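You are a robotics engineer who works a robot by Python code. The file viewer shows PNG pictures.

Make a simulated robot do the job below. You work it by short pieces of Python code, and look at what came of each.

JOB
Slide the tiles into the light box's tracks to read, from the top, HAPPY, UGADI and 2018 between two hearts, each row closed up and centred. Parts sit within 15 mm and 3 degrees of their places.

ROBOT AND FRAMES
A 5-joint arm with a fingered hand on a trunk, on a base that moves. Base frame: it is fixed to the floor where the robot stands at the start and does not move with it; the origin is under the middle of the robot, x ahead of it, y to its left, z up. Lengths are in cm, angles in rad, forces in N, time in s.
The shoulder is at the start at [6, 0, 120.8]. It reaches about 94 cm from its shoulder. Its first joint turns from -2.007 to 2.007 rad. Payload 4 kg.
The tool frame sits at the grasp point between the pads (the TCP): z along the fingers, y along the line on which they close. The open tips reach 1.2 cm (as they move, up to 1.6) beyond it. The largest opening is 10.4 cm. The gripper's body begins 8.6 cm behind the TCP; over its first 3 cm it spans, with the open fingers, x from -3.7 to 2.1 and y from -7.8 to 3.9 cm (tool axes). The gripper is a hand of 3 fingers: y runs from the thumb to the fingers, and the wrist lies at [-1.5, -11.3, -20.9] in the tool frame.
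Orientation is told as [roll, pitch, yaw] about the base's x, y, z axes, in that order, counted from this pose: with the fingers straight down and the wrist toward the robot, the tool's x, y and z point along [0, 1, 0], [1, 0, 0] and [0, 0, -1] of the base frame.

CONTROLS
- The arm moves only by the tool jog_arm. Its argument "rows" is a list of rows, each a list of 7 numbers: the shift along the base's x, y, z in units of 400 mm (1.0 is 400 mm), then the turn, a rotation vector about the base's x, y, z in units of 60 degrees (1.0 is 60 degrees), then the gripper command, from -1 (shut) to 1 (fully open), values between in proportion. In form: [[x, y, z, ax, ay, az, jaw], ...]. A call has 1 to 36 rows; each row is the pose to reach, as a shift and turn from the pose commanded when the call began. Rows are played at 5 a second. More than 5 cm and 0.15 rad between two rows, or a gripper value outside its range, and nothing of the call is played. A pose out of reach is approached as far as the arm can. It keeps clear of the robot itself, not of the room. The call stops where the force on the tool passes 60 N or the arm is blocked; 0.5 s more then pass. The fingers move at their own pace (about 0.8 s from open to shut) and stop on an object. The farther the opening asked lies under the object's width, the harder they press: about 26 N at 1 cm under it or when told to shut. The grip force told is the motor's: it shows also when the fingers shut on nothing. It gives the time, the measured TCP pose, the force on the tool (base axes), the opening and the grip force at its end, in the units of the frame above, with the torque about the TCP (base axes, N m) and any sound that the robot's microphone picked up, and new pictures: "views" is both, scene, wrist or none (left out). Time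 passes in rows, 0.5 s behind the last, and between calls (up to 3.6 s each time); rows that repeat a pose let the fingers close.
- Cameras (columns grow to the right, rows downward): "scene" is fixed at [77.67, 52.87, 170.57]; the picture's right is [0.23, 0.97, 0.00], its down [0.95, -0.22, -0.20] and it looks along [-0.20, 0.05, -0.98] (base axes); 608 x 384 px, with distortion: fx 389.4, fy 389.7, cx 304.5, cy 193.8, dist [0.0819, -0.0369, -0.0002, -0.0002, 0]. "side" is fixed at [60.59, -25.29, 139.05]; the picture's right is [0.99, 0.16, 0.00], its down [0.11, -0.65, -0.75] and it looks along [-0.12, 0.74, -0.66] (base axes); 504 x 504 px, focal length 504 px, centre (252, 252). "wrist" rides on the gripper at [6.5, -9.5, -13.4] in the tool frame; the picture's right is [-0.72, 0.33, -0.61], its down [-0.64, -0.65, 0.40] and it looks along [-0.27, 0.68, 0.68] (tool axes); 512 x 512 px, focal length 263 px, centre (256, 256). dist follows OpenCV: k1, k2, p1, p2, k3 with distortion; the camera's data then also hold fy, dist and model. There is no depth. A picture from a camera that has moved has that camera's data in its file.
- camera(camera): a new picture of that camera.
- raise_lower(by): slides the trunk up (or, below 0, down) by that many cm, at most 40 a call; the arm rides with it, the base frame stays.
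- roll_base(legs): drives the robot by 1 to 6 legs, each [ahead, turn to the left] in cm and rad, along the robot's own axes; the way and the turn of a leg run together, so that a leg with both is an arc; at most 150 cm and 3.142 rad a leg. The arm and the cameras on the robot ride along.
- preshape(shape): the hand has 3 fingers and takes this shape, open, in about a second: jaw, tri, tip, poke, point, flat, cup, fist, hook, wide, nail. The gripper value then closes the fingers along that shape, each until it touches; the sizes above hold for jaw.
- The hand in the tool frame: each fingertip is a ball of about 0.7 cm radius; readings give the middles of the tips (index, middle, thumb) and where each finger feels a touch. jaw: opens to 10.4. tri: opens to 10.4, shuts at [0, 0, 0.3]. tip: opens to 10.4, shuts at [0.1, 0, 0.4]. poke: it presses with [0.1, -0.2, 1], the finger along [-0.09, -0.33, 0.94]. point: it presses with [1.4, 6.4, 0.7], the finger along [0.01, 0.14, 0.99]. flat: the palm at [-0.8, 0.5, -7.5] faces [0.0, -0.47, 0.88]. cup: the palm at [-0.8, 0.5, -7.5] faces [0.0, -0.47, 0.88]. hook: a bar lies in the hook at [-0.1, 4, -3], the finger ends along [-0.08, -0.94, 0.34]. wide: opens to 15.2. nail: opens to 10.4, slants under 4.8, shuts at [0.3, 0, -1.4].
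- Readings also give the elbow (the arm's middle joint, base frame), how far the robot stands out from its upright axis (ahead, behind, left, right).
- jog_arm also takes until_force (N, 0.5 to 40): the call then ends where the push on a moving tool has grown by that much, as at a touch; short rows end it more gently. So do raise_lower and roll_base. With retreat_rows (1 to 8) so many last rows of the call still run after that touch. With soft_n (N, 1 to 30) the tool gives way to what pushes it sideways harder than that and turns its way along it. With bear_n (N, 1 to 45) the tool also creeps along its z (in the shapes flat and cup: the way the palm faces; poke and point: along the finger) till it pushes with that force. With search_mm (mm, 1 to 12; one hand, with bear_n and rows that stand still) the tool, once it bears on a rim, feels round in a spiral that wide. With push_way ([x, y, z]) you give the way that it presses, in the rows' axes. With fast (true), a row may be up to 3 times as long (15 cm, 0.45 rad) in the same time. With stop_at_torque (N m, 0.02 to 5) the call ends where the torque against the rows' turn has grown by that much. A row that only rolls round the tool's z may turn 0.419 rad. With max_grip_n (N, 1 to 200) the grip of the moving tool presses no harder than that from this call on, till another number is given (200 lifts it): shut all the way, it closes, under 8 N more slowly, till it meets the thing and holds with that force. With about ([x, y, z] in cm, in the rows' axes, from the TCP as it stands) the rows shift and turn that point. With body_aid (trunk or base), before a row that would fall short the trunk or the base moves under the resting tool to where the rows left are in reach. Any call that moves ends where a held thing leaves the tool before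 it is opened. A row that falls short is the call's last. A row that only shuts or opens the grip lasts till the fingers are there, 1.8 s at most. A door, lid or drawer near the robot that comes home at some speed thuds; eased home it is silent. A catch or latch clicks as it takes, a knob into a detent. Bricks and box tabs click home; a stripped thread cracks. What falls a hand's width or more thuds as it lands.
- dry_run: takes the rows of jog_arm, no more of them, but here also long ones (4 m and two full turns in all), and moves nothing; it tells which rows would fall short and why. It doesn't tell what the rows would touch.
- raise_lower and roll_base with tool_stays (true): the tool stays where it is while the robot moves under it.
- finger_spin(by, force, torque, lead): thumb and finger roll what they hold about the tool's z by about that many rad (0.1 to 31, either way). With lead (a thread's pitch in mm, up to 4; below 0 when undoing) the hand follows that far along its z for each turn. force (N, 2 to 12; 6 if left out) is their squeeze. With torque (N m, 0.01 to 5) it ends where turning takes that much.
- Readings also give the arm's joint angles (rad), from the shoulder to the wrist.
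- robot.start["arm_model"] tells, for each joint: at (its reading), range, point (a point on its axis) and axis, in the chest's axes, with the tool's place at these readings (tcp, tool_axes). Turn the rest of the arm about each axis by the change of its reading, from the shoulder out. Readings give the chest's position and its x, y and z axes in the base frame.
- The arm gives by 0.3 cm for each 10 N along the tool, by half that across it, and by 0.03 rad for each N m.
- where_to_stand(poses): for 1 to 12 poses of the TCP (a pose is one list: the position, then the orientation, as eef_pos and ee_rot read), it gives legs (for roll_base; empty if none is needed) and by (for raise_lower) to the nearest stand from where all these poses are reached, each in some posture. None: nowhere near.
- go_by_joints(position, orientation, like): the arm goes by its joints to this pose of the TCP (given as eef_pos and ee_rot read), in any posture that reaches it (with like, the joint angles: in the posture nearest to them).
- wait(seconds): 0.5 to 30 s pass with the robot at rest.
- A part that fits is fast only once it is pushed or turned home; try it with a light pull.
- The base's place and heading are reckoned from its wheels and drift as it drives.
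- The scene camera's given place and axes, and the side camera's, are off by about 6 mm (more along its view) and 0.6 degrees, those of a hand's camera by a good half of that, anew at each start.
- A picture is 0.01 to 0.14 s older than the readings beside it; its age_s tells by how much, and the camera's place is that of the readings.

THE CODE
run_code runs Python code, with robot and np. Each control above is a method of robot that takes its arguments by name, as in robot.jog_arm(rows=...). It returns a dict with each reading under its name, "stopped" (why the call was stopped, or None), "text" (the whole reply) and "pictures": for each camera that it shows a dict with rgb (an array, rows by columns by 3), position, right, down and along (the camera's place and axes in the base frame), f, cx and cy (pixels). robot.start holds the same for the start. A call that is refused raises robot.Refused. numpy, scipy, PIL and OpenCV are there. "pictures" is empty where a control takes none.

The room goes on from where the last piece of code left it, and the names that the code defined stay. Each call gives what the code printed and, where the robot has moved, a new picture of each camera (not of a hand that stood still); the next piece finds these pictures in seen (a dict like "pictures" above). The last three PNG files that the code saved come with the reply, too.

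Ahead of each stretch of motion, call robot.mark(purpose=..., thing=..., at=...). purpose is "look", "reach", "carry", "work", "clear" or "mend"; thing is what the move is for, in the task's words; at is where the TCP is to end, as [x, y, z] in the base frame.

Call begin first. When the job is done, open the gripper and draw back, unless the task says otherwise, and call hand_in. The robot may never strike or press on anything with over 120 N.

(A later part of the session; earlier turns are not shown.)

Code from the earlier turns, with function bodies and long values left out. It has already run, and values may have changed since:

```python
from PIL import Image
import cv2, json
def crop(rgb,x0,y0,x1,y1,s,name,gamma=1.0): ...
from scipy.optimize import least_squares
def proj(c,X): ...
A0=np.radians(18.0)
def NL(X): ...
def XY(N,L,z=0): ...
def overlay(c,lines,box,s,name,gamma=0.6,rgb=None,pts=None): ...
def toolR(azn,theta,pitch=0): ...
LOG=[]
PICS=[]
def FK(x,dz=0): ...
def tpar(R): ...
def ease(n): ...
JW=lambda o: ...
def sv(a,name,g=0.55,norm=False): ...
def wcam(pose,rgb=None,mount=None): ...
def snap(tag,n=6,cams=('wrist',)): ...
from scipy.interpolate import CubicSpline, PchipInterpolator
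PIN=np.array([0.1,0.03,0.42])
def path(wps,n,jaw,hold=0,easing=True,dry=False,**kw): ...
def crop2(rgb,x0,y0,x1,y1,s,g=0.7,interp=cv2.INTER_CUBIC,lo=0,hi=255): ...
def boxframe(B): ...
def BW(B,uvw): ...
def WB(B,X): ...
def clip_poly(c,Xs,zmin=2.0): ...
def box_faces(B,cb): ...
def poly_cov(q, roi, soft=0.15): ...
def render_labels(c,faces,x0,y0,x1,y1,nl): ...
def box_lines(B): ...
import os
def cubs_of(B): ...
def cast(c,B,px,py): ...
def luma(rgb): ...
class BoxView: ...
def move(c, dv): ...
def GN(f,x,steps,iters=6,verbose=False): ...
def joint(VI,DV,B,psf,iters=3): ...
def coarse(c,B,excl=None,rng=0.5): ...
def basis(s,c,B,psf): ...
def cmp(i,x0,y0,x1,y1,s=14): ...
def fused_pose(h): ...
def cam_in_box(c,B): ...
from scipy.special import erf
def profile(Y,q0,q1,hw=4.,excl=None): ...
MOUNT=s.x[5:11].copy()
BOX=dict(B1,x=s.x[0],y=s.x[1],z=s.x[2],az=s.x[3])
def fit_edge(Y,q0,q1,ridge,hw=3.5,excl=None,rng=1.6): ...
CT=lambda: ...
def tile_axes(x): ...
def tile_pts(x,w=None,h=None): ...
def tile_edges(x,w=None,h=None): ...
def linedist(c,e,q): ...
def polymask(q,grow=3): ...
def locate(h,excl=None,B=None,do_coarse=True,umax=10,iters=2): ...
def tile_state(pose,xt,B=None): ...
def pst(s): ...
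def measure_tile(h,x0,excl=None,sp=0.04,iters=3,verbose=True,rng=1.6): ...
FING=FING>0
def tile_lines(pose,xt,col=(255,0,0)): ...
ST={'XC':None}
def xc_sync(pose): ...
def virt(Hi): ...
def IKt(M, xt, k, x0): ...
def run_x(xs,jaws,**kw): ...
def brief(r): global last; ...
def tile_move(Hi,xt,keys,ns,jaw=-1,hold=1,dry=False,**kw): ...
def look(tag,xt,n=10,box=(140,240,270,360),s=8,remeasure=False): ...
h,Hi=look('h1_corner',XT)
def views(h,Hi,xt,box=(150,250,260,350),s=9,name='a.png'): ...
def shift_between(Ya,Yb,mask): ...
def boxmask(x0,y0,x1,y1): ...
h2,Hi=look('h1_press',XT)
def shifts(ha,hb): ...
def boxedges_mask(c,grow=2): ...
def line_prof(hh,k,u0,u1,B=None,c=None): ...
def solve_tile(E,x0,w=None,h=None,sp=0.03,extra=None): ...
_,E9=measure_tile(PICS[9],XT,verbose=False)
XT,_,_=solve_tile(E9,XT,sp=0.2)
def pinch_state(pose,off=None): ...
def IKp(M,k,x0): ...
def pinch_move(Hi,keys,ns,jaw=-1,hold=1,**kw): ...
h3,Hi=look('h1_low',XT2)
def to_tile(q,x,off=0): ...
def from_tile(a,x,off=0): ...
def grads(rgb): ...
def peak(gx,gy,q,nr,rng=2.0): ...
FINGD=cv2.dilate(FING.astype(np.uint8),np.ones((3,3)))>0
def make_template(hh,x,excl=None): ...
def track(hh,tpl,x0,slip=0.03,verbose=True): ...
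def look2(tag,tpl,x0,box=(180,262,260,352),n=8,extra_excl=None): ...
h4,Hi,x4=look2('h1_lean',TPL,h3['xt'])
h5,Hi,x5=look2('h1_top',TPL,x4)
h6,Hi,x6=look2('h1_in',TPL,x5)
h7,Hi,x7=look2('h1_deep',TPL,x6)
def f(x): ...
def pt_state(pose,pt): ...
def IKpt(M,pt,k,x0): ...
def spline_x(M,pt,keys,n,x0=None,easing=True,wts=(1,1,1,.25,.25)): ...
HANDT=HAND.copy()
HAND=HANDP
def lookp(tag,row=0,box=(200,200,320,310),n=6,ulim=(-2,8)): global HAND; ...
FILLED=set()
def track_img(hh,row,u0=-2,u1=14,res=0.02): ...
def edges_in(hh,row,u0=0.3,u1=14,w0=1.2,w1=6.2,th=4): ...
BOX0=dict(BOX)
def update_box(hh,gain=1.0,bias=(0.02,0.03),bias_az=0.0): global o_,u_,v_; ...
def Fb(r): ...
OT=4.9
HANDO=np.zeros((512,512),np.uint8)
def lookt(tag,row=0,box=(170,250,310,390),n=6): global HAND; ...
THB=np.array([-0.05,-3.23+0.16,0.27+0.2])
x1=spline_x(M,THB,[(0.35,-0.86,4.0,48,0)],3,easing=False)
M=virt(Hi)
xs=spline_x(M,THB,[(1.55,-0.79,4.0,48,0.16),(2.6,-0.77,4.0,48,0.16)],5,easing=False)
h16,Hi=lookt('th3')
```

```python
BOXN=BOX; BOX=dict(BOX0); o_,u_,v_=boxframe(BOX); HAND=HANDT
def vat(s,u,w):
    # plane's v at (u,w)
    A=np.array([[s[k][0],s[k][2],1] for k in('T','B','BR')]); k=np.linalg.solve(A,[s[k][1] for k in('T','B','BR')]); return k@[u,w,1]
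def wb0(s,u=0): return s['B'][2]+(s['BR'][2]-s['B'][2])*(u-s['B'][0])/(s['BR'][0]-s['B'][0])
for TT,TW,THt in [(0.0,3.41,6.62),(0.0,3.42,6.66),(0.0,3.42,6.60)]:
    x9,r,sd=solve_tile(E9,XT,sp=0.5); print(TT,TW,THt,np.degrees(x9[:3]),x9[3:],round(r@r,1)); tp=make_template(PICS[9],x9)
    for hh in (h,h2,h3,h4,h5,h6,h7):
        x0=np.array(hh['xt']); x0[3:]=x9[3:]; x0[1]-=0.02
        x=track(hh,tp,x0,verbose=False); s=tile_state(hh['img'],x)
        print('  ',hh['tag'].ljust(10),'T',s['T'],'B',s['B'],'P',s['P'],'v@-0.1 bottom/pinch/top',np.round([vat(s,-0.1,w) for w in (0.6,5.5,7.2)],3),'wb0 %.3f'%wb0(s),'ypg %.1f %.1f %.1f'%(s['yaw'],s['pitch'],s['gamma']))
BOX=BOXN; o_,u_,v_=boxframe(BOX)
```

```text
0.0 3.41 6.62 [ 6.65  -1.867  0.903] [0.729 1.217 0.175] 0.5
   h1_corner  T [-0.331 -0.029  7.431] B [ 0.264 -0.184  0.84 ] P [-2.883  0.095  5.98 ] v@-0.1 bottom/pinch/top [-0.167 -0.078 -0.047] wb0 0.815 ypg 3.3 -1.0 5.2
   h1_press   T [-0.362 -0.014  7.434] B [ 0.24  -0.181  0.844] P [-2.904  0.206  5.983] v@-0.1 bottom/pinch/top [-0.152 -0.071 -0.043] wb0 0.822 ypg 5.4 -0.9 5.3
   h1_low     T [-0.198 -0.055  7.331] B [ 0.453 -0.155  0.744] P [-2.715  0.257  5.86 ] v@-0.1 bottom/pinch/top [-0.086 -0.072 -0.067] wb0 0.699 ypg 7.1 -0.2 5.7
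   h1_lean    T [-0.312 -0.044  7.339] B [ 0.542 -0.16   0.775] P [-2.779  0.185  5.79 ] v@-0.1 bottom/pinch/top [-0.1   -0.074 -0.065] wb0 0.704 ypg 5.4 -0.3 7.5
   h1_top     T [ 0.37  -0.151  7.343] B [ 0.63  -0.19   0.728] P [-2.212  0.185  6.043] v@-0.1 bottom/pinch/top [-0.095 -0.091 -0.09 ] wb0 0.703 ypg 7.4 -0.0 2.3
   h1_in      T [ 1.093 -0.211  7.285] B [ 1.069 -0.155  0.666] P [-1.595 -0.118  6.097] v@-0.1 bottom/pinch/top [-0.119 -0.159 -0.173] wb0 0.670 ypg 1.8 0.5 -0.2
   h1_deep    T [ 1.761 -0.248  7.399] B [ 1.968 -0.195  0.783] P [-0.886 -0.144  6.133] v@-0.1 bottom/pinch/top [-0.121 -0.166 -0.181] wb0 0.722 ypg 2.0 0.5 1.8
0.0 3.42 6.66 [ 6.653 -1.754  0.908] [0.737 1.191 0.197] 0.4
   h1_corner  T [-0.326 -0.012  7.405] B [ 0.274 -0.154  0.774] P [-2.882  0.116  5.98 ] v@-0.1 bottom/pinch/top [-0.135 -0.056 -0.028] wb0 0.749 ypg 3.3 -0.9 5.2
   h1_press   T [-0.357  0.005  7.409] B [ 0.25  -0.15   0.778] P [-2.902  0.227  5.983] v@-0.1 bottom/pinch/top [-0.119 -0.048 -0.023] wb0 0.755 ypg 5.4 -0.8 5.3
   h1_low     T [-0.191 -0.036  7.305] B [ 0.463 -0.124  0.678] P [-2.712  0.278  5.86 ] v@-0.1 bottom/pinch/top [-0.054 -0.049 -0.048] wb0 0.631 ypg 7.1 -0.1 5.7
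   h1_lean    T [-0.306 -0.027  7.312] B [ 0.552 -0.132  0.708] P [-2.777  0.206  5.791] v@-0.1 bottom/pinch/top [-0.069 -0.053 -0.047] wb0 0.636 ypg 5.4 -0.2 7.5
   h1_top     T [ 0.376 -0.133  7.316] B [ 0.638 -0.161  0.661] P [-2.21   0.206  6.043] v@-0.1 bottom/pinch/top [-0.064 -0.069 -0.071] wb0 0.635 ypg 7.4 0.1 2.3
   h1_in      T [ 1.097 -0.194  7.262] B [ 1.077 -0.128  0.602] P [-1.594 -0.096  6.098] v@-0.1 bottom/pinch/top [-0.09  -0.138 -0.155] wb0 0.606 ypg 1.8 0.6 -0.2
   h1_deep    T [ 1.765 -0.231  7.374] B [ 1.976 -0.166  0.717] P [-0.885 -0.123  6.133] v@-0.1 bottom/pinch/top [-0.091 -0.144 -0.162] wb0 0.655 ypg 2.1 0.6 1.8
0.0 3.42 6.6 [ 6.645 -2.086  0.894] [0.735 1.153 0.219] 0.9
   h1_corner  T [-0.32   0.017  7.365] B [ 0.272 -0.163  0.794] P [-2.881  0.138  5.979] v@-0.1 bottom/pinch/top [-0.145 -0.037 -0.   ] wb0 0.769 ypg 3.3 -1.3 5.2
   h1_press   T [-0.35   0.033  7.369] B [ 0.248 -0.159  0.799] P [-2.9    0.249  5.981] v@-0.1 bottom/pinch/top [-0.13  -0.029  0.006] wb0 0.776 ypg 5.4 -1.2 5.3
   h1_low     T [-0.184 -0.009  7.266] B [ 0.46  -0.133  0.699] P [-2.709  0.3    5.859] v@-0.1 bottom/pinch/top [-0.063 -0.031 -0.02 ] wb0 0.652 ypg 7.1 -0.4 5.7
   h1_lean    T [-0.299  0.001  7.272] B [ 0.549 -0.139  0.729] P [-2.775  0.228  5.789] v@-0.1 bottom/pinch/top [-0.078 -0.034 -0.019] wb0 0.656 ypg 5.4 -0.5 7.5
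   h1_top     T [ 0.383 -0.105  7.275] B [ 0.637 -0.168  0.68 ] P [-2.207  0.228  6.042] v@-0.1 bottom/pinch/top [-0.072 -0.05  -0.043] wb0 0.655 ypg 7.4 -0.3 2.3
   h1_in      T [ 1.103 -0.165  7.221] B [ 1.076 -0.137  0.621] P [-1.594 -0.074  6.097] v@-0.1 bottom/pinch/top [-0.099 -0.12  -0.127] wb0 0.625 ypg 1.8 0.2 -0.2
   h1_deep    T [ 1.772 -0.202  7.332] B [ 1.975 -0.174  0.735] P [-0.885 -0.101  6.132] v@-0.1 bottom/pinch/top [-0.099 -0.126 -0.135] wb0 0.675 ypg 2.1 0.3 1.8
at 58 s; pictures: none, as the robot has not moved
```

```python
TT,TW,THt,POFF=0.0,3.42,6.64,0.205; PP=PIN+[0,POFF,0]
Hi=update_box(h16,gain=0.6,bias_az=np.radians(0.0))
FILLED={0}
SLOTN={0:83.33,1:86.77,2:90.21}
def slotL(row,i): return (36.78 if row==0 else 34.64)-4.282*i
def gstate(pose):
    p,R=pose; az,th,pi=tpar(R); return np.r_[NL(p+R@PIN),np.degrees([th,pi,az-A0])]
def IKn(k,x0):
    s=least_squares(lambda x:(gstate(FK(x))[:5]-k)*[1,1,1,.2,.2],x0,bounds=([-1.95,-0.31,0.3,-2.02,-3],[1.95,2.7,2.56,2.02,3])); assert np.linalg.norm(s.fun)<0.01,(k,s.fun); return s.x
def spline_n(keys,n,x0=None,law=None):
    x=ST['XC'] if x0 is None else x0
    K=np.array([gstate(FK(x))[:5]]+[np.array(k,float) for k in keys]); dd=np.linalg.norm(np.diff(K*(1,1,1,.25,.25),axis=0),axis=1)+1e-6; s=np.r_[0,np.cumsum(dd)]/dd.sum()
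    sp_=PchipInterpolator(s,K) if len(K)>2 else (lambda u:K[0]+(K[1]-K[0])*u); xs=[]
    for u in (ease(n) if law is None else law): x=IKn(sp_(u),x); xs.append(x)
    return xs
def resync(hh):
    # keep the planner's pose near the measured one
    pf,Rf=fused_pose(hh); d=gstate((pf,Rf))-gstate(FK(ST['XC'])); print('  measured-planned',d); return d
def leave_keys(M,row):
    w=4.0+row*BOX['pitch']; x=ST['XC']; k=pt_state(M(x),THB)[:5]; out=[]
    for kk in [(k[0]-0.4,-1.35,w,48,0),(-1.2,-1.6,w+0.6,47,0),(-6,-3.2,max(w+0.8,8.5),41,0)]:
        x=IKpt(M,THB,np.array(kk),x); out.append(gstate(FK(x))[:5])
    return out
def to_tile_grasp(Hi,row_from,row,i,name,thp=29.5,off=0.68,dry=False):
    M=virt(Hi); dlt=ST.get('d',np.zeros(6)); N=SLOTN[row]; L=slotL(row,i)-1.70+off; z=57.35
    g=np.array([N,L,z,thp,0])-dlt[:5]
    keys=leave_keys(M,row_from)+[g+[0.3*(92-N)*0.3,3.5,4.6,1,0],g+[0,0.15,2.9,0,0],g]
    dist=sum(np.linalg.norm((np.array(b)-np.array(a))[:3]) for a,b in zip([gstate(FK(ST['XC']))[:5]]+keys[:-1],keys)); n=int(np.clip(9+dist/3.2,16,30))
    u=np.arange(1,n+1)/n; law=u**3*(10-15*u+6*u*u)*0.6+0.4*ease(n)
    xs=spline_n(keys,n,law=law); jaws=[JW(OT) if pt_state(M(x),THB)[0]>-1.5 else JW(1.6) for x in xs]
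    if dry:
        for x,j in zip(xs,jaws): print(gstate(FK(x)),pt_state(M(x),THB)[:3],round(j,2))
        return
    robot.mark(purpose='reach',thing=name,at=[float(v) for v in FK(xs[-1])[0]])
    run_x(xs,jaws); hh=snap('at '+name,4); ST['d']=0.5*dlt+0.5*resync(hh); print('  pinch',gstate(fused_pose(hh)))
    c=wcam(fused_pose(hh),hh['w']['rgb'],MOUNT); Lc=slotL(row,i)
    ol=[(np.array([XY(N,Lc+1.7,53.6),XY(N,Lc+1.7,58.65),XY(N,Lc-1.7,58.65),XY(N,Lc-1.7,53.6)]),(0,255,0))]
    overlay(c,ol,(170,240,320,380),6,'tmp_.png',0.5); a=np.array(Image.open('tmp_.png')); os.remove('tmp_.png'); Image.fromarray(np.hstack([crop2(c['rgb'],170,240,320,380,6,0.5),a])).save('a.png')
    return hh
ST['d']=resync(h16)
to_tile_grasp(Hi,0,0,1,'tile 2',dry=True)
```

```text
box now: shift [1.095 0.091] az 26.28
  measured-planned [ 0.053 -0.097 -0.067 -0.32  -0.105  0.06 ]
[94.191 60.801 55.063 48.504  0.01  -6.938] [ 2.543 -0.897  4.011] -0.06
[93.827 60.507 55.051 48.415 -0.017 -6.917] [ 2.302 -1.299  4.001] -0.06
[93.815 59.79  55.084 48.223 -0.025 -7.202] [ 1.609 -1.411  4.034] -0.06
[93.931 58.452 55.285 47.901 -0.029 -7.81 ] [ 0.3   -1.481  4.235] -0.06
[94.023 56.725 55.714 47.28  -0.031 -8.492] [-1.389 -1.629  4.665] -0.06
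[93.856 54.997 56.977 45.511 -0.03  -8.531] [-3.076 -2.043  5.93 ] -0.69
[93.427 53.124 58.882 42.704 -0.028 -7.964] [-4.904 -2.747  7.838] -0.69
[92.793 50.848 59.863 40.391 -0.023 -7.733] [-7.083 -3.707  8.823] -0.69
[91.594 48.248 60.506 38.302 -0.005 -7.565] [-9.496 -5.272  9.468] -0.69
[89.917 45.466 61.064 36.304  0.022 -7.366] [-12.023  -7.335  10.027] -0.69
[88.048 42.625 61.503 34.499  0.054 -7.269] [-14.575  -9.597  10.468] -0.69
[86.296 39.857 61.805 32.959  0.081 -7.396] [-17.058 -11.727  10.771] -0.69
[84.916 37.286 61.97  31.725  0.099 -7.816] [-19.384 -13.459  10.937] -0.69
[84.039 35.014 62.016 30.797  0.105 -8.513] [-21.472 -14.644  10.984] -0.69
[83.462 32.664 61.277 30.06   0.105 -9.607] [-23.658 -15.538  10.246] -0.69
[ 83.277  31.707  60.184  29.82    0.105 -10.141] [-24.552 -15.851   9.153] -0.69
[ 83.277  31.614  59.035  29.82    0.105 -10.219] [-24.64  -15.863   8.004] -0.69
[ 83.277  31.582  58.087  29.82    0.105 -10.246] [-24.67  -15.868   7.057] -0.69
[ 83.277  31.576  57.561  29.82    0.105 -10.251] [-24.676 -15.868   6.53 ] -0.69
[ 83.277  31.575  57.417  29.82    0.105 -10.252] [-24.676 -15.868   6.386] -0.69
at 58 s; pictures: none, as the robot has not moved
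```

```python
hg=to_tile_grasp(Hi,0,0,1,'tile 2')
```

```text
t 62.2 stop None F [0.1, 0.8, 0.3] T [-0.02, -0.02, -0.02] open 1.49 0.1 tips [[0.04, 1.41, 0.41], [-1.01, -0.37, -4.69], [0.04, -1.58, 0.28]] {}
  measured-planned [ 0.046 -0.093 -0.097 -0.291 -0.181  0.098]
  pinch [ 83.323  31.482  57.32   29.529  -0.076 -10.154]
at 62 s; pictures: scene, wrist, side, a.png
```

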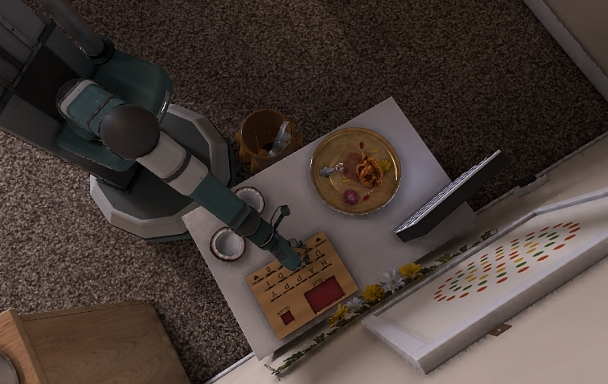

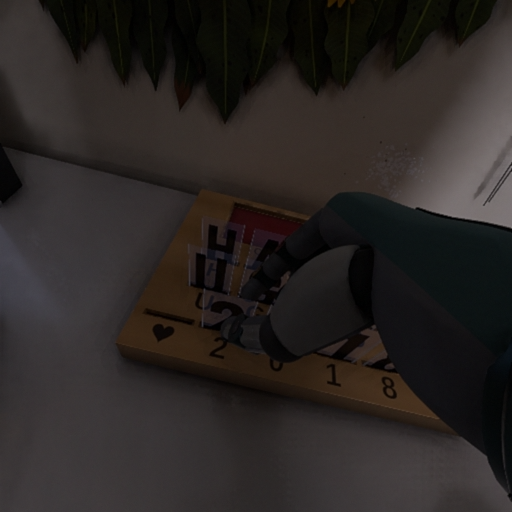

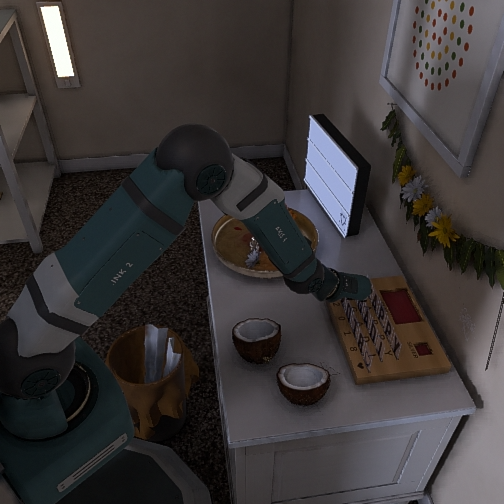

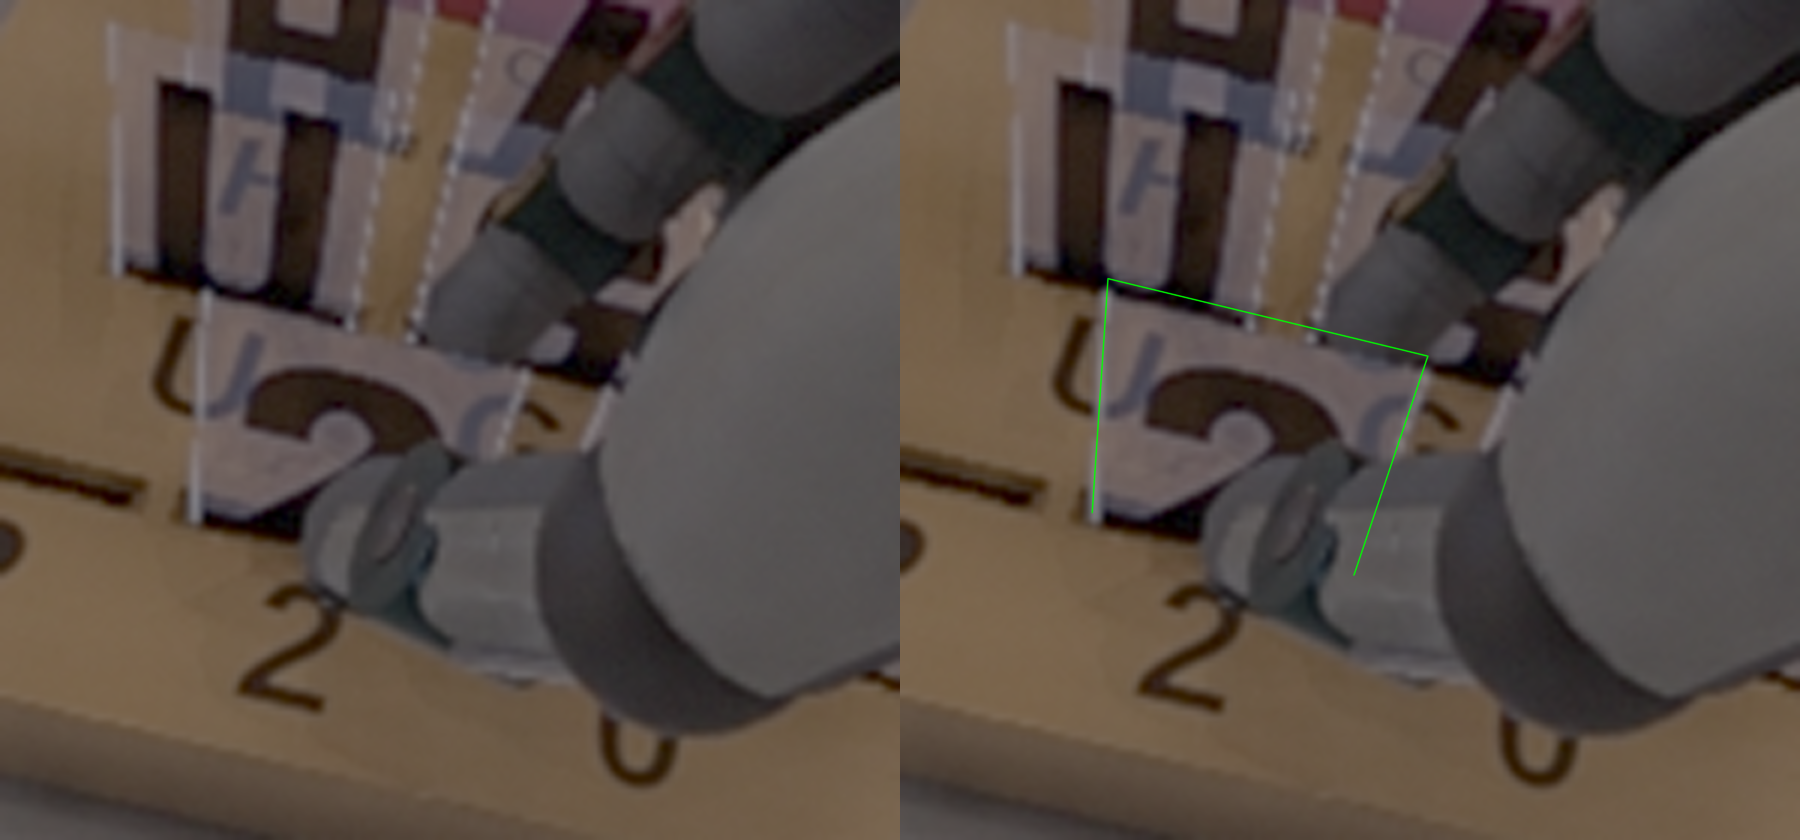

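```python
def grip_carry(Hi_ref,row,brow,name,ths=34.0,force=5,XCref=None):
    x=ST['XC']; run_x([x]*4,[JW(1.0),-1,-1,-1],max_grip_n=force)
    if last.get('touch') is None or last['touch'][0] is None or last['touch'][2] is None: print('NO TOUCH'); return None
    g=gstate(FK(x))[:5]; M=ST['M']; z0=row*BOX['pitch']
    def key(k): return gstate(FK(IKpt(M,PP,np.array(k),x)))[:5]
    end=key((-4.9,-0.85,6.75+z0,ths,1.5)); pre=key((-7.5,-1.9,7.9+z0,ths,1.3))
    keys=[g+[0,0,1.9,0,0],g+[0,0.4,3.1,0,0]]
    if brow==0 and g[1]<36: keys+=[np.array([g[0],38.5,g[2]+3.5+0.3*z0*(38.5-g[1])/20,g[3]*.6+ths*.4,0.3])]
    if brow>0: keys+=[np.array([g[0]-0.2,max(g[1]+3,38.5),g[2]+3.8+0.55*z0,g[3]*.6+ths*.4,0.3])]
    keys+=[pre,end]
    dist=sum(np.linalg.norm((np.array(b)-np.array(a))[:3]) for a,b in zip([g]+keys[:-1],keys)); n=int(np.clip(9+dist/3.2,16,30))
    u=np.arange(1,n+1)/n; law=u**3*(10-15*u+6*u*u)*0.6+0.4*ease(n)
    xs=spline_n(keys,n,law=law)
    robot.mark(purpose='carry',thing=name,at=[float(v) for v in BW(BOX,(-1.1,-0.3,6.5+z0))])
    run_x(xs+xs[-1:],-1); return True
def standoff(name,thp,x0=None):
    global HAND
    HAND=HANDT; hh=snap('standoff '+name,14); x0=np.array([.116,-.03,np.radians(23.4-thp),.7,1.2,POFF]) if x0 is None else x0
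    TM=polymask(proj(CT(),tile_pts(x0)[0]),6); Hi=locate(hh,TM|tiles_mask(hh)); resync(hh)
    x,E=measure_tile(hh,x0,boxedges_mask(hh['wi'],2),sp=0.03,rng=3.0,iters=4); hh['xt']=x; hh['E']=E
    print('pinch',pinch_state(Hi)); pst(tile_state(Hi,x)); views(hh,Hi,x,(170,255,270,360),8)
    return hh,Hi,x,make_template(hh,x)
def tiles_mask(hh):
    c=wcam(fused_pose(hh),None,MOUNT); ex=np.zeros((512,512),bool)
    for rr in FILLED:
        z=BOX['z0']+rr*BOX['pitch']; q=clip_poly(c,BW(BOX,[(0.6,0,z+1.2),(12,0,z+1.2),(12,0,z+6.0),(0.6,0,z+6.0)]))
        if len(q)>2: ex|=polymask(proj(c,q),0)
    return ex
def make_M():
    # model pose -> expected true pose, from the running offset
    d=ST['d']
    def M(x):
        p,R=FK(x); az,th,pi=tpar(R); R2=toolR(az+np.radians(d[5]),th+np.radians(d[3]),pi+np.radians(d[4])); return p+R@PIN+XY(*d[:3])-R2@PIN,R2
    return M
ST['M']=make_M()
if grip_carry(Hi,0,0,'tile 2'): hs,Hi,XT,TPL=standoff('2',29.5)
```

```text
t 64.3 stop None F [0.1, 0.0, 0.6] T [-0.03, -0.02, -0.05] open 0.01 5.1 tips [[0.04, 0.43, 0.41], [-0.88, -0.35, -5.2], [-0.04, -0.75, 0.29]] {'mean force': [0.05, -0.07, 0.05], 'touch': [[0.14, 0.03, 0.39], None, [0.1, -0.12, 0.34]]}
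t 68.2 stop None F [0.0, 0.0, -0.5] T [-0.01, -0.01, -0.01] open 0.01 5.5 tips [[0.04, 0.43, 0.41], [-0.97, -0.42, -5.64], [-0.04, -0.75, 0.29]] {'touch': [[0.12, 0.0, 0.43], None, [0.04, -0.13, 0.29]]}
locate: rms 5.1 pinch in box [-4.786 -1.025  6.721] img-fused [ 0.011 -0.009  0.01 ] rot [ 0.044 -0.121  0.047]
  measured-planned [ 0.075 -0.02  -0.115 -0.126 -0.184 -0.076]
tile: ypr [10.746 -3.215 -7.69 ] grip [0.697 1.905 0.173] chi2 5.8 edge sd {'left': 0.08, 'right': 0.17, 'top': 0.21, 'bot': 0.27}
pinch [-4.818 -0.823  6.727 34.186  1.587 -9.152]
  T [-2.179 -0.964  8.79 ]  B [-1.774 -0.912  2.162]  BR [-5.19 -0.79  1.95]  TR [-5.59 -0.84  8.58]  P [-4.78  -0.852  6.723]  gamma 3.48  yaw 2.05  pitch 0.57
at 68 s; pictures: scene, wrist, side, a.png
```

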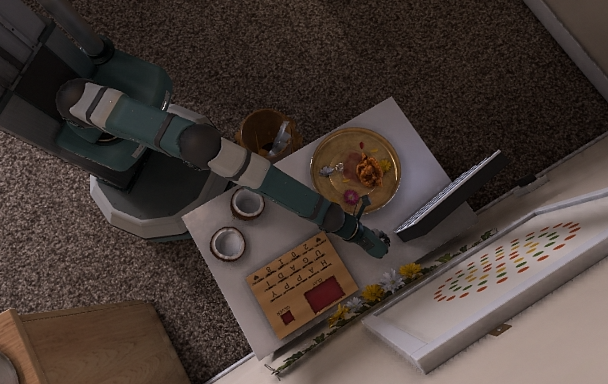

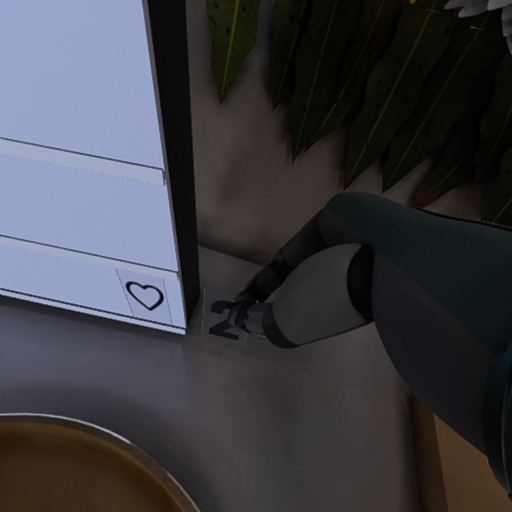

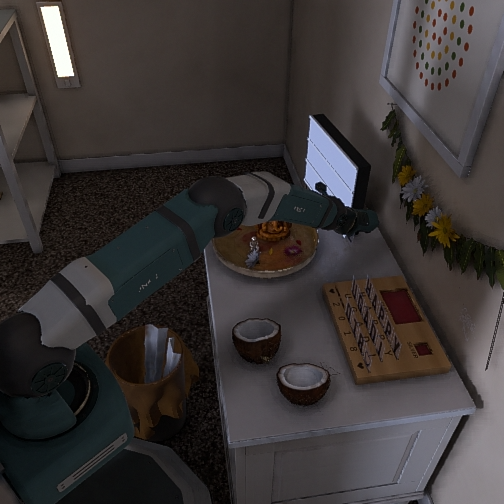

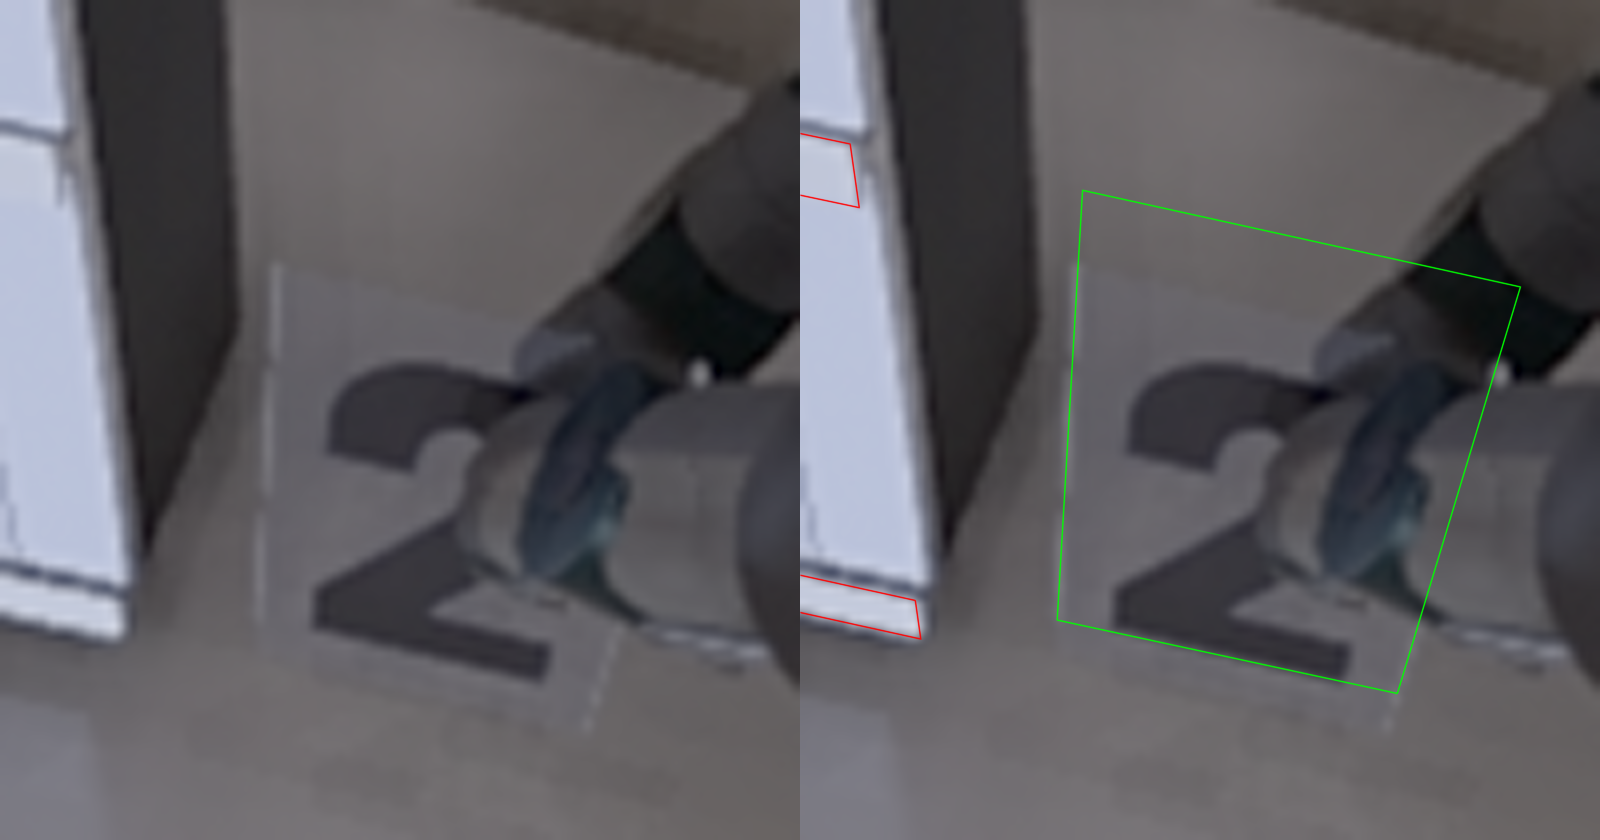

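```python
def fit_edge(Y,q0,q1,ridge,hw=3.5,excl=None,rng=1.6,pol=0):
    a,s,y,nr,n=profile(Y,q0,q1,hw,excl)
    if len(a)<25: return None
    if y.ndim==1: y=y[:,None]
    ac=a.mean(); an=(a-ac)/max(a.std(),1e-3)
    def f(x):
        d=s-(x[0]-5)-(x[1]-5)*(a-ac); cols=[np.ones_like(a),an,an*an,an**3,erf(d/0.9)]
        if ridge: cols+=[np.exp(-d*d/(2*.62**2))-0.25*np.exp(-d*d/(2*1.2**2))]
        A=np.stack(cols,1); k=np.linalg.lstsq(A,y,rcond=None)[0]; f.k=k; return (A@k-y).ravel()
    cand=[]
    for o in np.arange(-rng,rng+.1,.25):
        for t_ in (-3,-1.5,0,1.5,3) if rng>2 else (-1,0,1):
            e=np.sum(f([o+5,5+t_])**2)
            if pol==0 or (f.k[5].mean()>0 if ridge else pol*f.k[4,-1]>0): cand.append((e,o,t_))
    if not cand: return None
    b=min(cand)
    sol=least_squares(f,[b[1]+5,b[2]+5],loss='soft_l1',f_scale=2.); f(sol.x); x=sol.x-5
    sd=np.sqrt(np.diag(np.linalg.inv(sol.jac.T@sol.jac+1e-6*np.eye(2)))*np.mean(sol.fun**2))*2
    a0,a1=ac-a.std(),ac+a.std()
    return [q0+(q1-q0)*t_+nr*(x[0]+x[1]*(t_-ac)) for t_ in (a0,a1)],np.hypot(sd[0],sd[1]*a.std()),f.k[4:].mean(1)
def glyph_mask(hh,x):
    Y=luma(hh['w']['rgb']); m=polymask(proj(CT(),tile_pts(x)[0]),3); med=np.percentile(Y[m&~FING],65)
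    return cv2.dilate(((Y<0.68*med)&m).astype(np.uint8),cv2.getStructuringElement(cv2.MORPH_ELLIPSE,(5,5)))>0
def solve_tile(E,x0,w=None,h=None,sp=0.03,extra=None,p0=None):
    c=CT(); p0=POFF if p0 is None else p0
    def f(x):
        ed=tile_edges(x,w,h); r=[]
        for k,(qs,sd,_) in E.items(): r+=[linedist(c,ed[k],q)/np.hypot(sd,0.04) for q in qs]
        return np.r_[r,(x[5]-p0)/sp,(x[:3]-x0[:3])/0.2,(x[3:5]-x0[3:5])/0.5,extra(x) if extra else []]
    s=least_squares(f,x0[:6]); return s.x,s.fun,np.sqrt(np.diag(np.linalg.inv(s.jac.T@s.jac)))
def measure_tile(h,x0,excl=None,sp=0.06,iters=4,verbose=True,rng=3.0):
    c=CT(); W=h['w']['rgb']; x=np.array(x0); ex=FINGD|glyph_mask(h,x)|(excl if excl is not None else False); p0=x0[5]
    for it in range(iters):
        E={}; ctr=proj(c,tile_pts(x)[0].mean(0))[0]
        for k,e in tile_edges(x).items():
            a,b=proj(c,e); rd=k in('left','right'); n=np.hypot(*(b-a)); m=(1.2 if rd else 2.5)/n; pol=np.sign(linedist(c,e,ctr))
            o=fit_edge(W,a+(b-a)*m,b+(a-b)*m,rd,(2.6 if rd else 3.5)+(rng-1.6 if it==0 else 0),ex,rng if it==0 else 0.8,pol)
            if o is not None: E[k]=o
        x,r,sd=solve_tile(E,x,sp=sp,p0=p0)
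    if verbose: print('tile: ypr',np.degrees(x[:3]),'grip',x[3:],'prior',round(p0,3),'chi2 %.1f'%(r@r),'sd',np.degrees(sd[:2]),sd[5].round(3),'edge sd',{k:round(float(v[1]),2) for k,v in E.items()})
    return x,E
def plane_prior():
    v=[np.mean([r['touch'][0][1],r['touch'][2][1],r['fingertips'][0][1]+0.08,r['fingertips'][2][1]+0.08]) for r in LOG[-2:] if r.get('touch') and r['touch'][0] and r['touch'][2]]
    return 0.205+np.mean(v)-0.135
x0=np.array([.116,-.03,np.radians(23.4-29.5),.7,1.2,plane_prior()])
XT,E=measure_tile(hs,x0,boxedges_mask(hs['wi'],2)); pst(tile_state(Hi,XT)); views(hs,Hi,XT,(170,255,270,360),8)
print(solve_tile(E,XT,sp=1.0,p0=XT[5]))
```

```text
tile: ypr [ 9.688 -1.94  -7.485] grip [0.713 1.098 0.029] prior 0.002 chi2 0.8 sd [1.091 0.723] 0.051 edge sd {'left': 0.07, 'right': 0.09, 'top': 0.16}
  T [-2.157 -1.065  7.994]  B [-1.719 -0.884  1.371]  BR [-5.13 -0.83  1.15]  TR [-5.57 -1.02  7.77]  P [-4.785 -0.996  6.722]  gamma 3.76  yaw 0.83  pitch 1.62
(array([ 0.17 , -0.045, -0.133,  0.701,  1.013,  0.087]), array([-0.013,  0.005,  0.053, -0.044,  0.005,  0.001,  0.058,  0.007, -0.058, -0.013, -0.024, -0.17 ]), array([0.019, 0.022, 0.006, 0.027, 0.157, 0.099]))
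at 68 s; pictures: a.png
```

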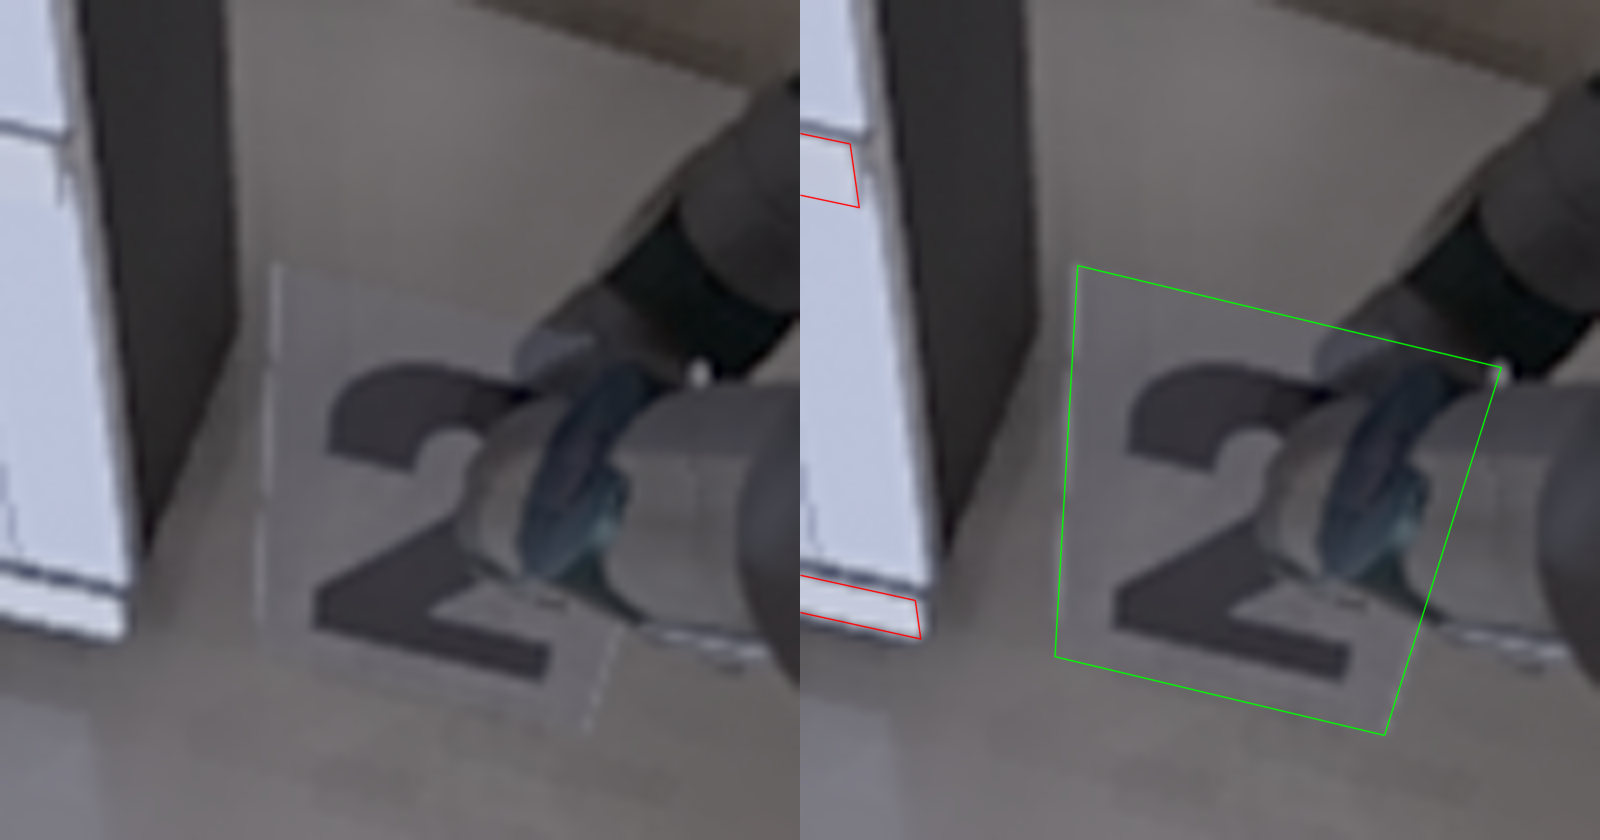

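```python
hs2=snap('standoff 2b',30); W=hs2['w']['rgb']; hs['w']['rgb']=(W*30+hs['w']['rgb']*14)/44; W=hs['w']['rgb']; hs['wi']['rgb']=W
ch=W[...,2]-W[...,0]
def g3(a,lo,hi,box=(190,280,270,360),s=9): return crop2(np.dstack([a]*3),*box,s,1.0,lo=lo,hi=hi)
Image.fromarray(np.hstack([g3(luma(W),40,65),g3(ch,-6,8)])).save('a.png')
Image.fromarray(g3((FINGD|glyph_mask(hs,XT)|boxedges_mask(hs['wi'],2))*1.,0,1)).save('b.png')
```

```text
at 68 s; pictures: a.png, b.png
```

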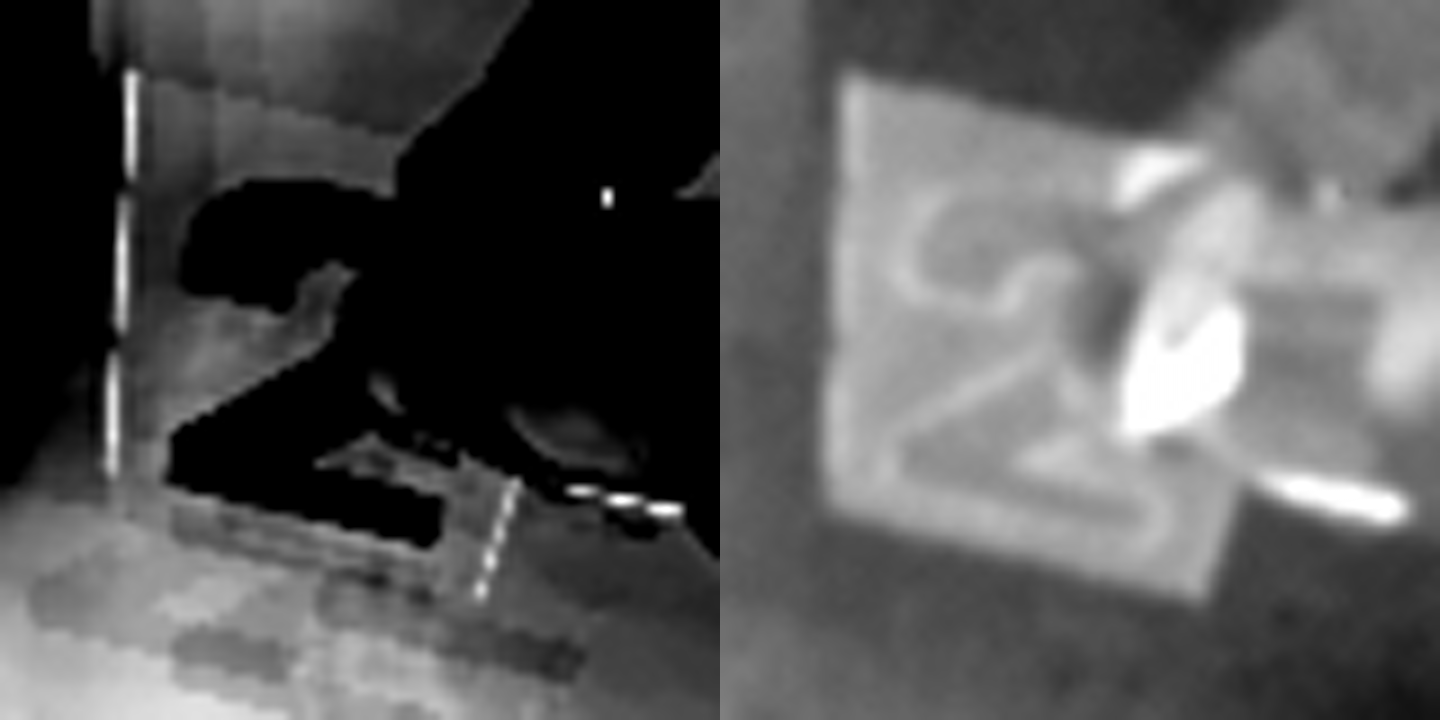

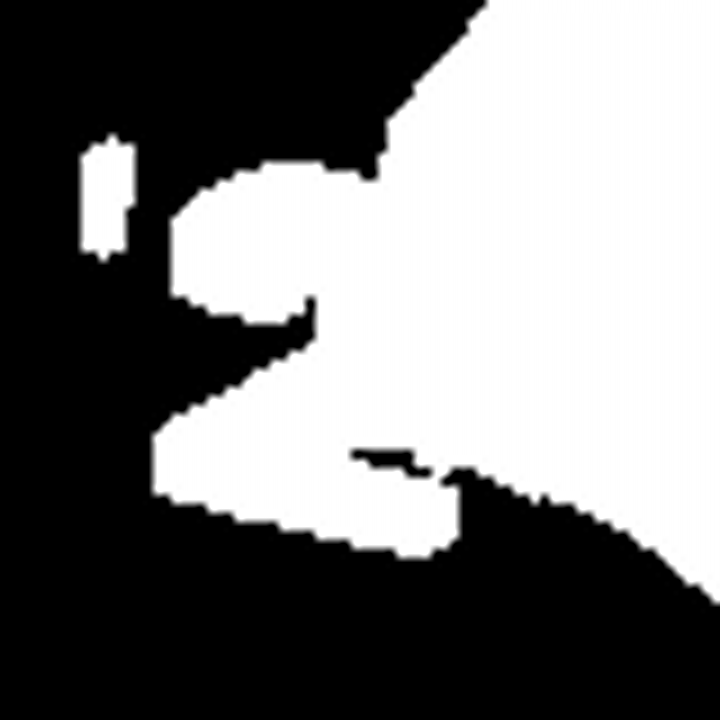

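```python
import inspect, types
def chroma(W):
    return ((W[...,2]-W[...,0])/(W[...,2]+W[...,0]+20)*420)
def measure_tile(h,x0,excl=None,sp=0.06,iters=4,verbose=True,rng=3.0,use=('left','right','top','bot')):
    c=CT(); W=h['w']['rgb']; Cc=chroma(W); x=np.array(x0); ex=FINGD|glyph_mask(h,x)|(excl if excl is not None else False); p0=x0[5]
    for it in range(iters):
        E={}; ctr=proj(c,tile_pts(x)[0].mean(0))[0]
        for k,e in tile_edges(x).items():
            if k not in use: continue
            a,b=proj(c,e); rd=k in('left','right'); n=np.hypot(*(b-a)); m=(1.2 if rd else 2.5)/n; pol=np.sign(linedist(c,e,ctr))
            o=fit_edge(Cc if k=='bot' else W,a+(b-a)*m,b+(a-b)*m,rd,(2.6 if rd else 3.5)+(rng-1.6 if it==0 else 0),ex,rng if it==0 else 0.8,pol)
            if o is not None: E[k]=o
        x,r,sd=solve_tile(E,x,sp=sp,p0=p0)
    if verbose: print('tile: ypr',np.degrees(x[:3]),'grip',x[3:],'prior',round(p0,3),'chi2 %.1f'%(r@r),'sd',np.degrees(sd[:2]),sd[5].round(3),'edge sd',{k:round(float(v[1]),2) for k,v in E.items()})
    return x,E
print(plane_prior(), XT)
x0=np.array(XT); x0[5]=plane_prior()
x,E=measure_tile(hs,x0,boxedges_mask(hs['wi'],2),sp=0.06,rng=3.0)
pst(tile_state(Hi,x))
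Cc=chroma(hs['w']['rgb']); lo,hi=np.percentile(Cc[280:350,190:260],[3,97]); ci=np.repeat(np.clip((Cc-lo)/(hi-lo),0,1)[...,None]*255,3,2)
overlay(hs['wi'],tile_lines(Hi,x,(0,255,0)),(185,275,275,360),10,'b.png',1.0,rgb=ci)
views(hs,Hi,x,(185,275,275,360),9)
```

```text
0.0024999999999999745 [ 0.169 -0.034 -0.131  0.713  1.098  0.029]
tile: ypr [ 9.369 -1.692 -7.443] grip [0.714 1.119 0.008] prior 0.002 chi2 0.6 sd [0.31  0.135] 0.027 edge sd {'left': 0.07, 'right': 0.08, 'top': 0.15, 'bot': 0.08}
  T [-2.16  -1.075  8.018]  B [-1.716 -0.87   1.396]  BR [-5.13 -0.84  1.17]  TR [-5.57 -1.05  7.79]  P [-4.786 -1.017  6.721]  gamma 3.82  yaw 0.49  pitch 1.8
at 68 s; pictures: b.png, a.png
```

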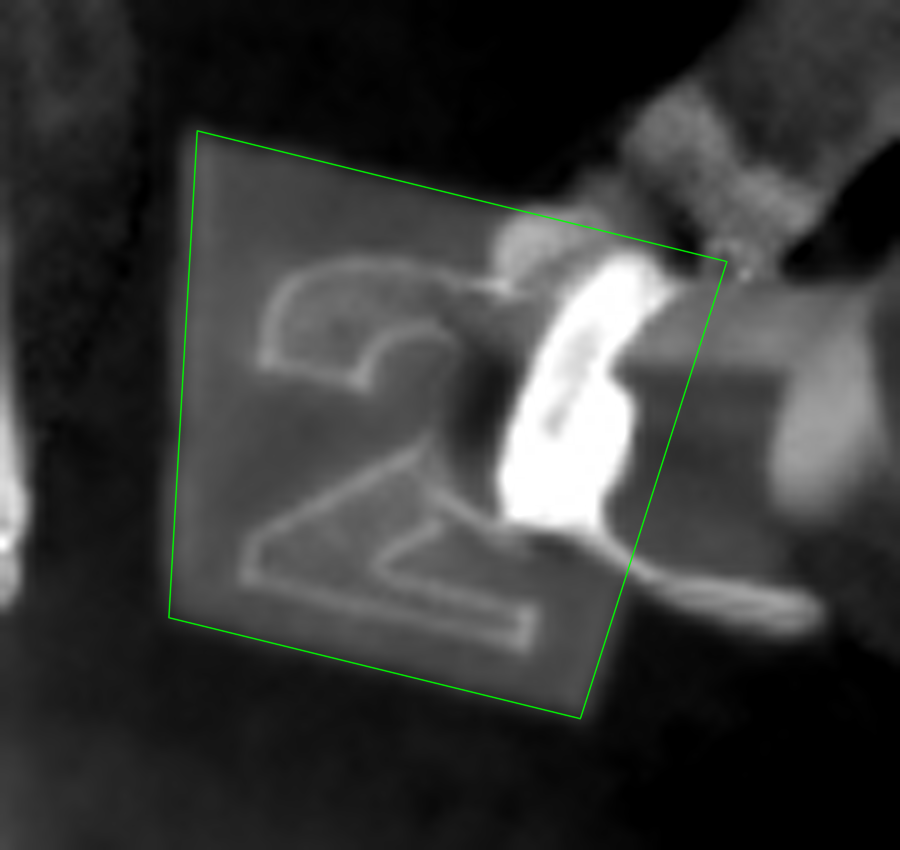

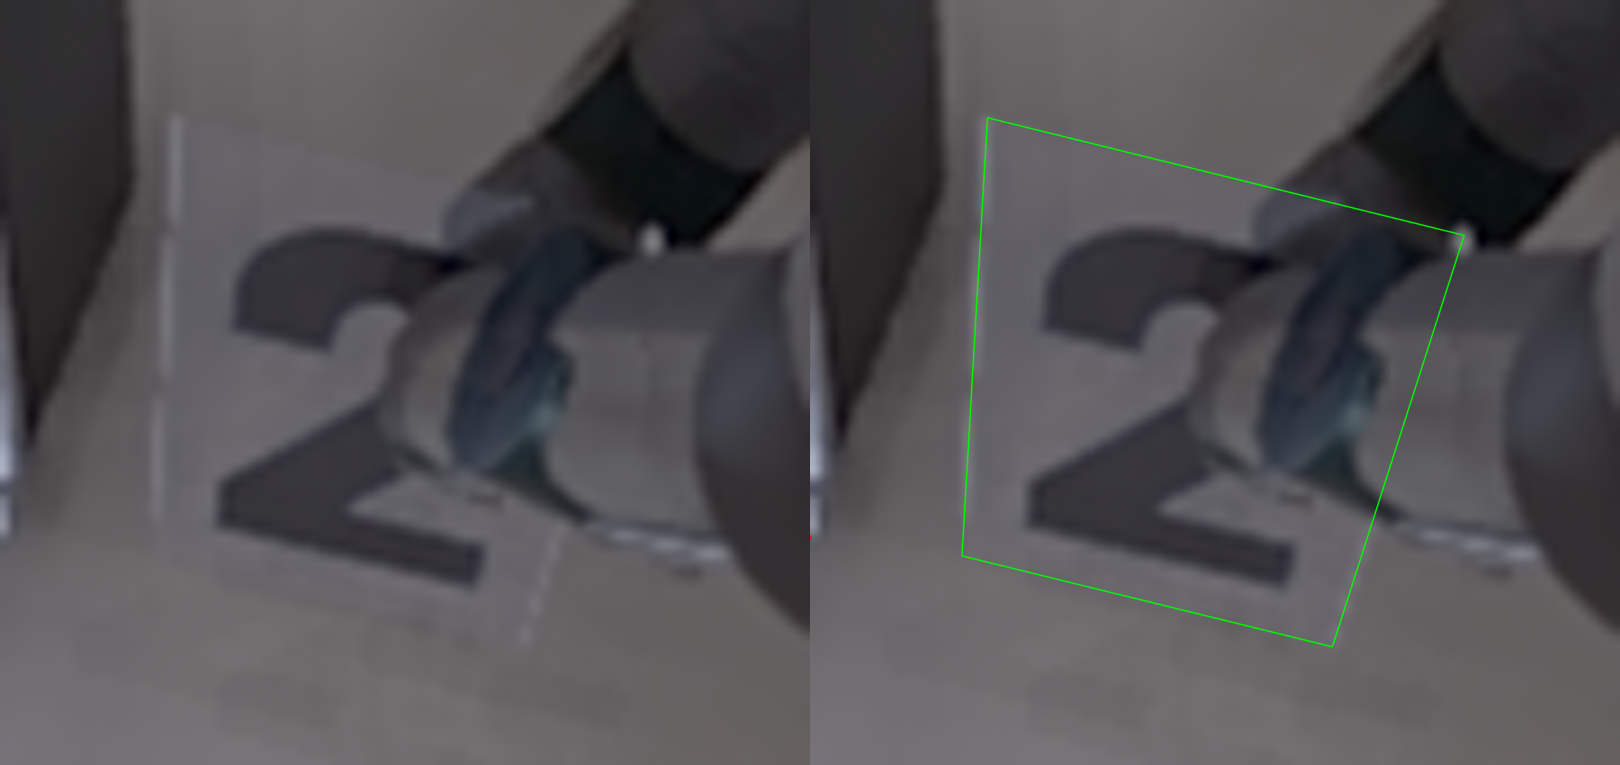

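```python
XT=x.copy(); hs['xt']=XT; TPL=make_template(hs,XT); print(len(TPL['a']))
tile_move(Hi,XT,[(-0.5,-0.32,1.1,-0.34,5.5),(0.3,-0.25,1.05,-0.25,5.5),(0.33,0.03,1.02,0.03,5.5),(0.36,0.03,0.68,0.03,5.5),(1.0,0.03,0.72,0.03,3.5),(1.9,0.0,0.72,0.0,2.0)],[4,3,2,2,3,3],dry=True)
print(Hi[0], pinch_state(Hi,XT[5]))
```

```text
139
  T [-1.136 -0.34   7.709]  B [-0.5  -0.32  1.1 ]  BR [-3.9  -0.39  0.77]  TR [-4.54 -0.41  7.38]  P [-3.722 -0.393  6.336]  gamma 5.5  yaw -1.19  pitch 0.06
[0.012 1.275 0.86  0.146 0.878] [15.605 35.674 -0.353]
  T [-0.336 -0.25   7.659]  B [ 0.3  -0.25  1.05]  BR [-3.1  -0.3   0.72]  TR [-3.74 -0.3   7.33]  P [-2.923 -0.288  6.286]  gamma 5.5  yaw -0.8  pitch -0.08
[0.004 1.3   0.811 0.173 0.88 ] [16.005 35.652 -0.485]
  T [-0.306  0.03   7.629]  B [0.33 0.03 1.02]  BR [-3.07 -0.02  0.69]  TR [-3.71 -0.02  7.3 ]  P [-2.893 -0.011  6.256]  gamma 5.5  yaw -0.87  pitch -0.08
[0.005 1.313 0.785 0.186 0.88 ] [15.932 35.651 -0.492]
  T [-0.276  0.03   7.289]  B [0.36 0.03 0.68]  BR [-3.04 -0.02  0.35]  TR [-3.68 -0.02  6.96]  P [-2.863 -0.01   5.916]  gamma 5.5  yaw -0.86  pitch -0.08
[0.005 1.321 0.779 0.184 0.88 ] [15.95  35.651 -0.491]
  T [0.595 0.03  7.348]  B [1.   0.03 0.72]  BR [-2.41  0.11  0.51]  TR [-2.82  0.11  7.14]  P [-2.038  0.09   6.065]  gamma 3.5  yaw 1.28  pitch 0.08
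[-0.004  1.355  0.693  0.249  0.837] [18.067 33.703  0.002]
  T [1.668 0.    7.356]  B [1.9  0.   0.72]  BR [-1.51  0.19  0.6 ]  TR [-1.74  0.19  7.24]  P [-0.994  0.148  6.143]  gamma 2.0  yaw 3.14  pitch 0.11
[-0.015  1.405  0.583  0.32   0.805] [19.93  32.227  0.285]
every row is in reach
fingertips at the last pose, as now bent (base frame): [[70.7, 83.7, 56.9], [71.3, 79.6, 61.5], [69.7, 83.2, 56.9]]
[71.002 79.3   57.782] [-4.787 -1.017  6.721 34.186  1.587 -9.152]
at 68 s; pictures: scene, wrist, side
```

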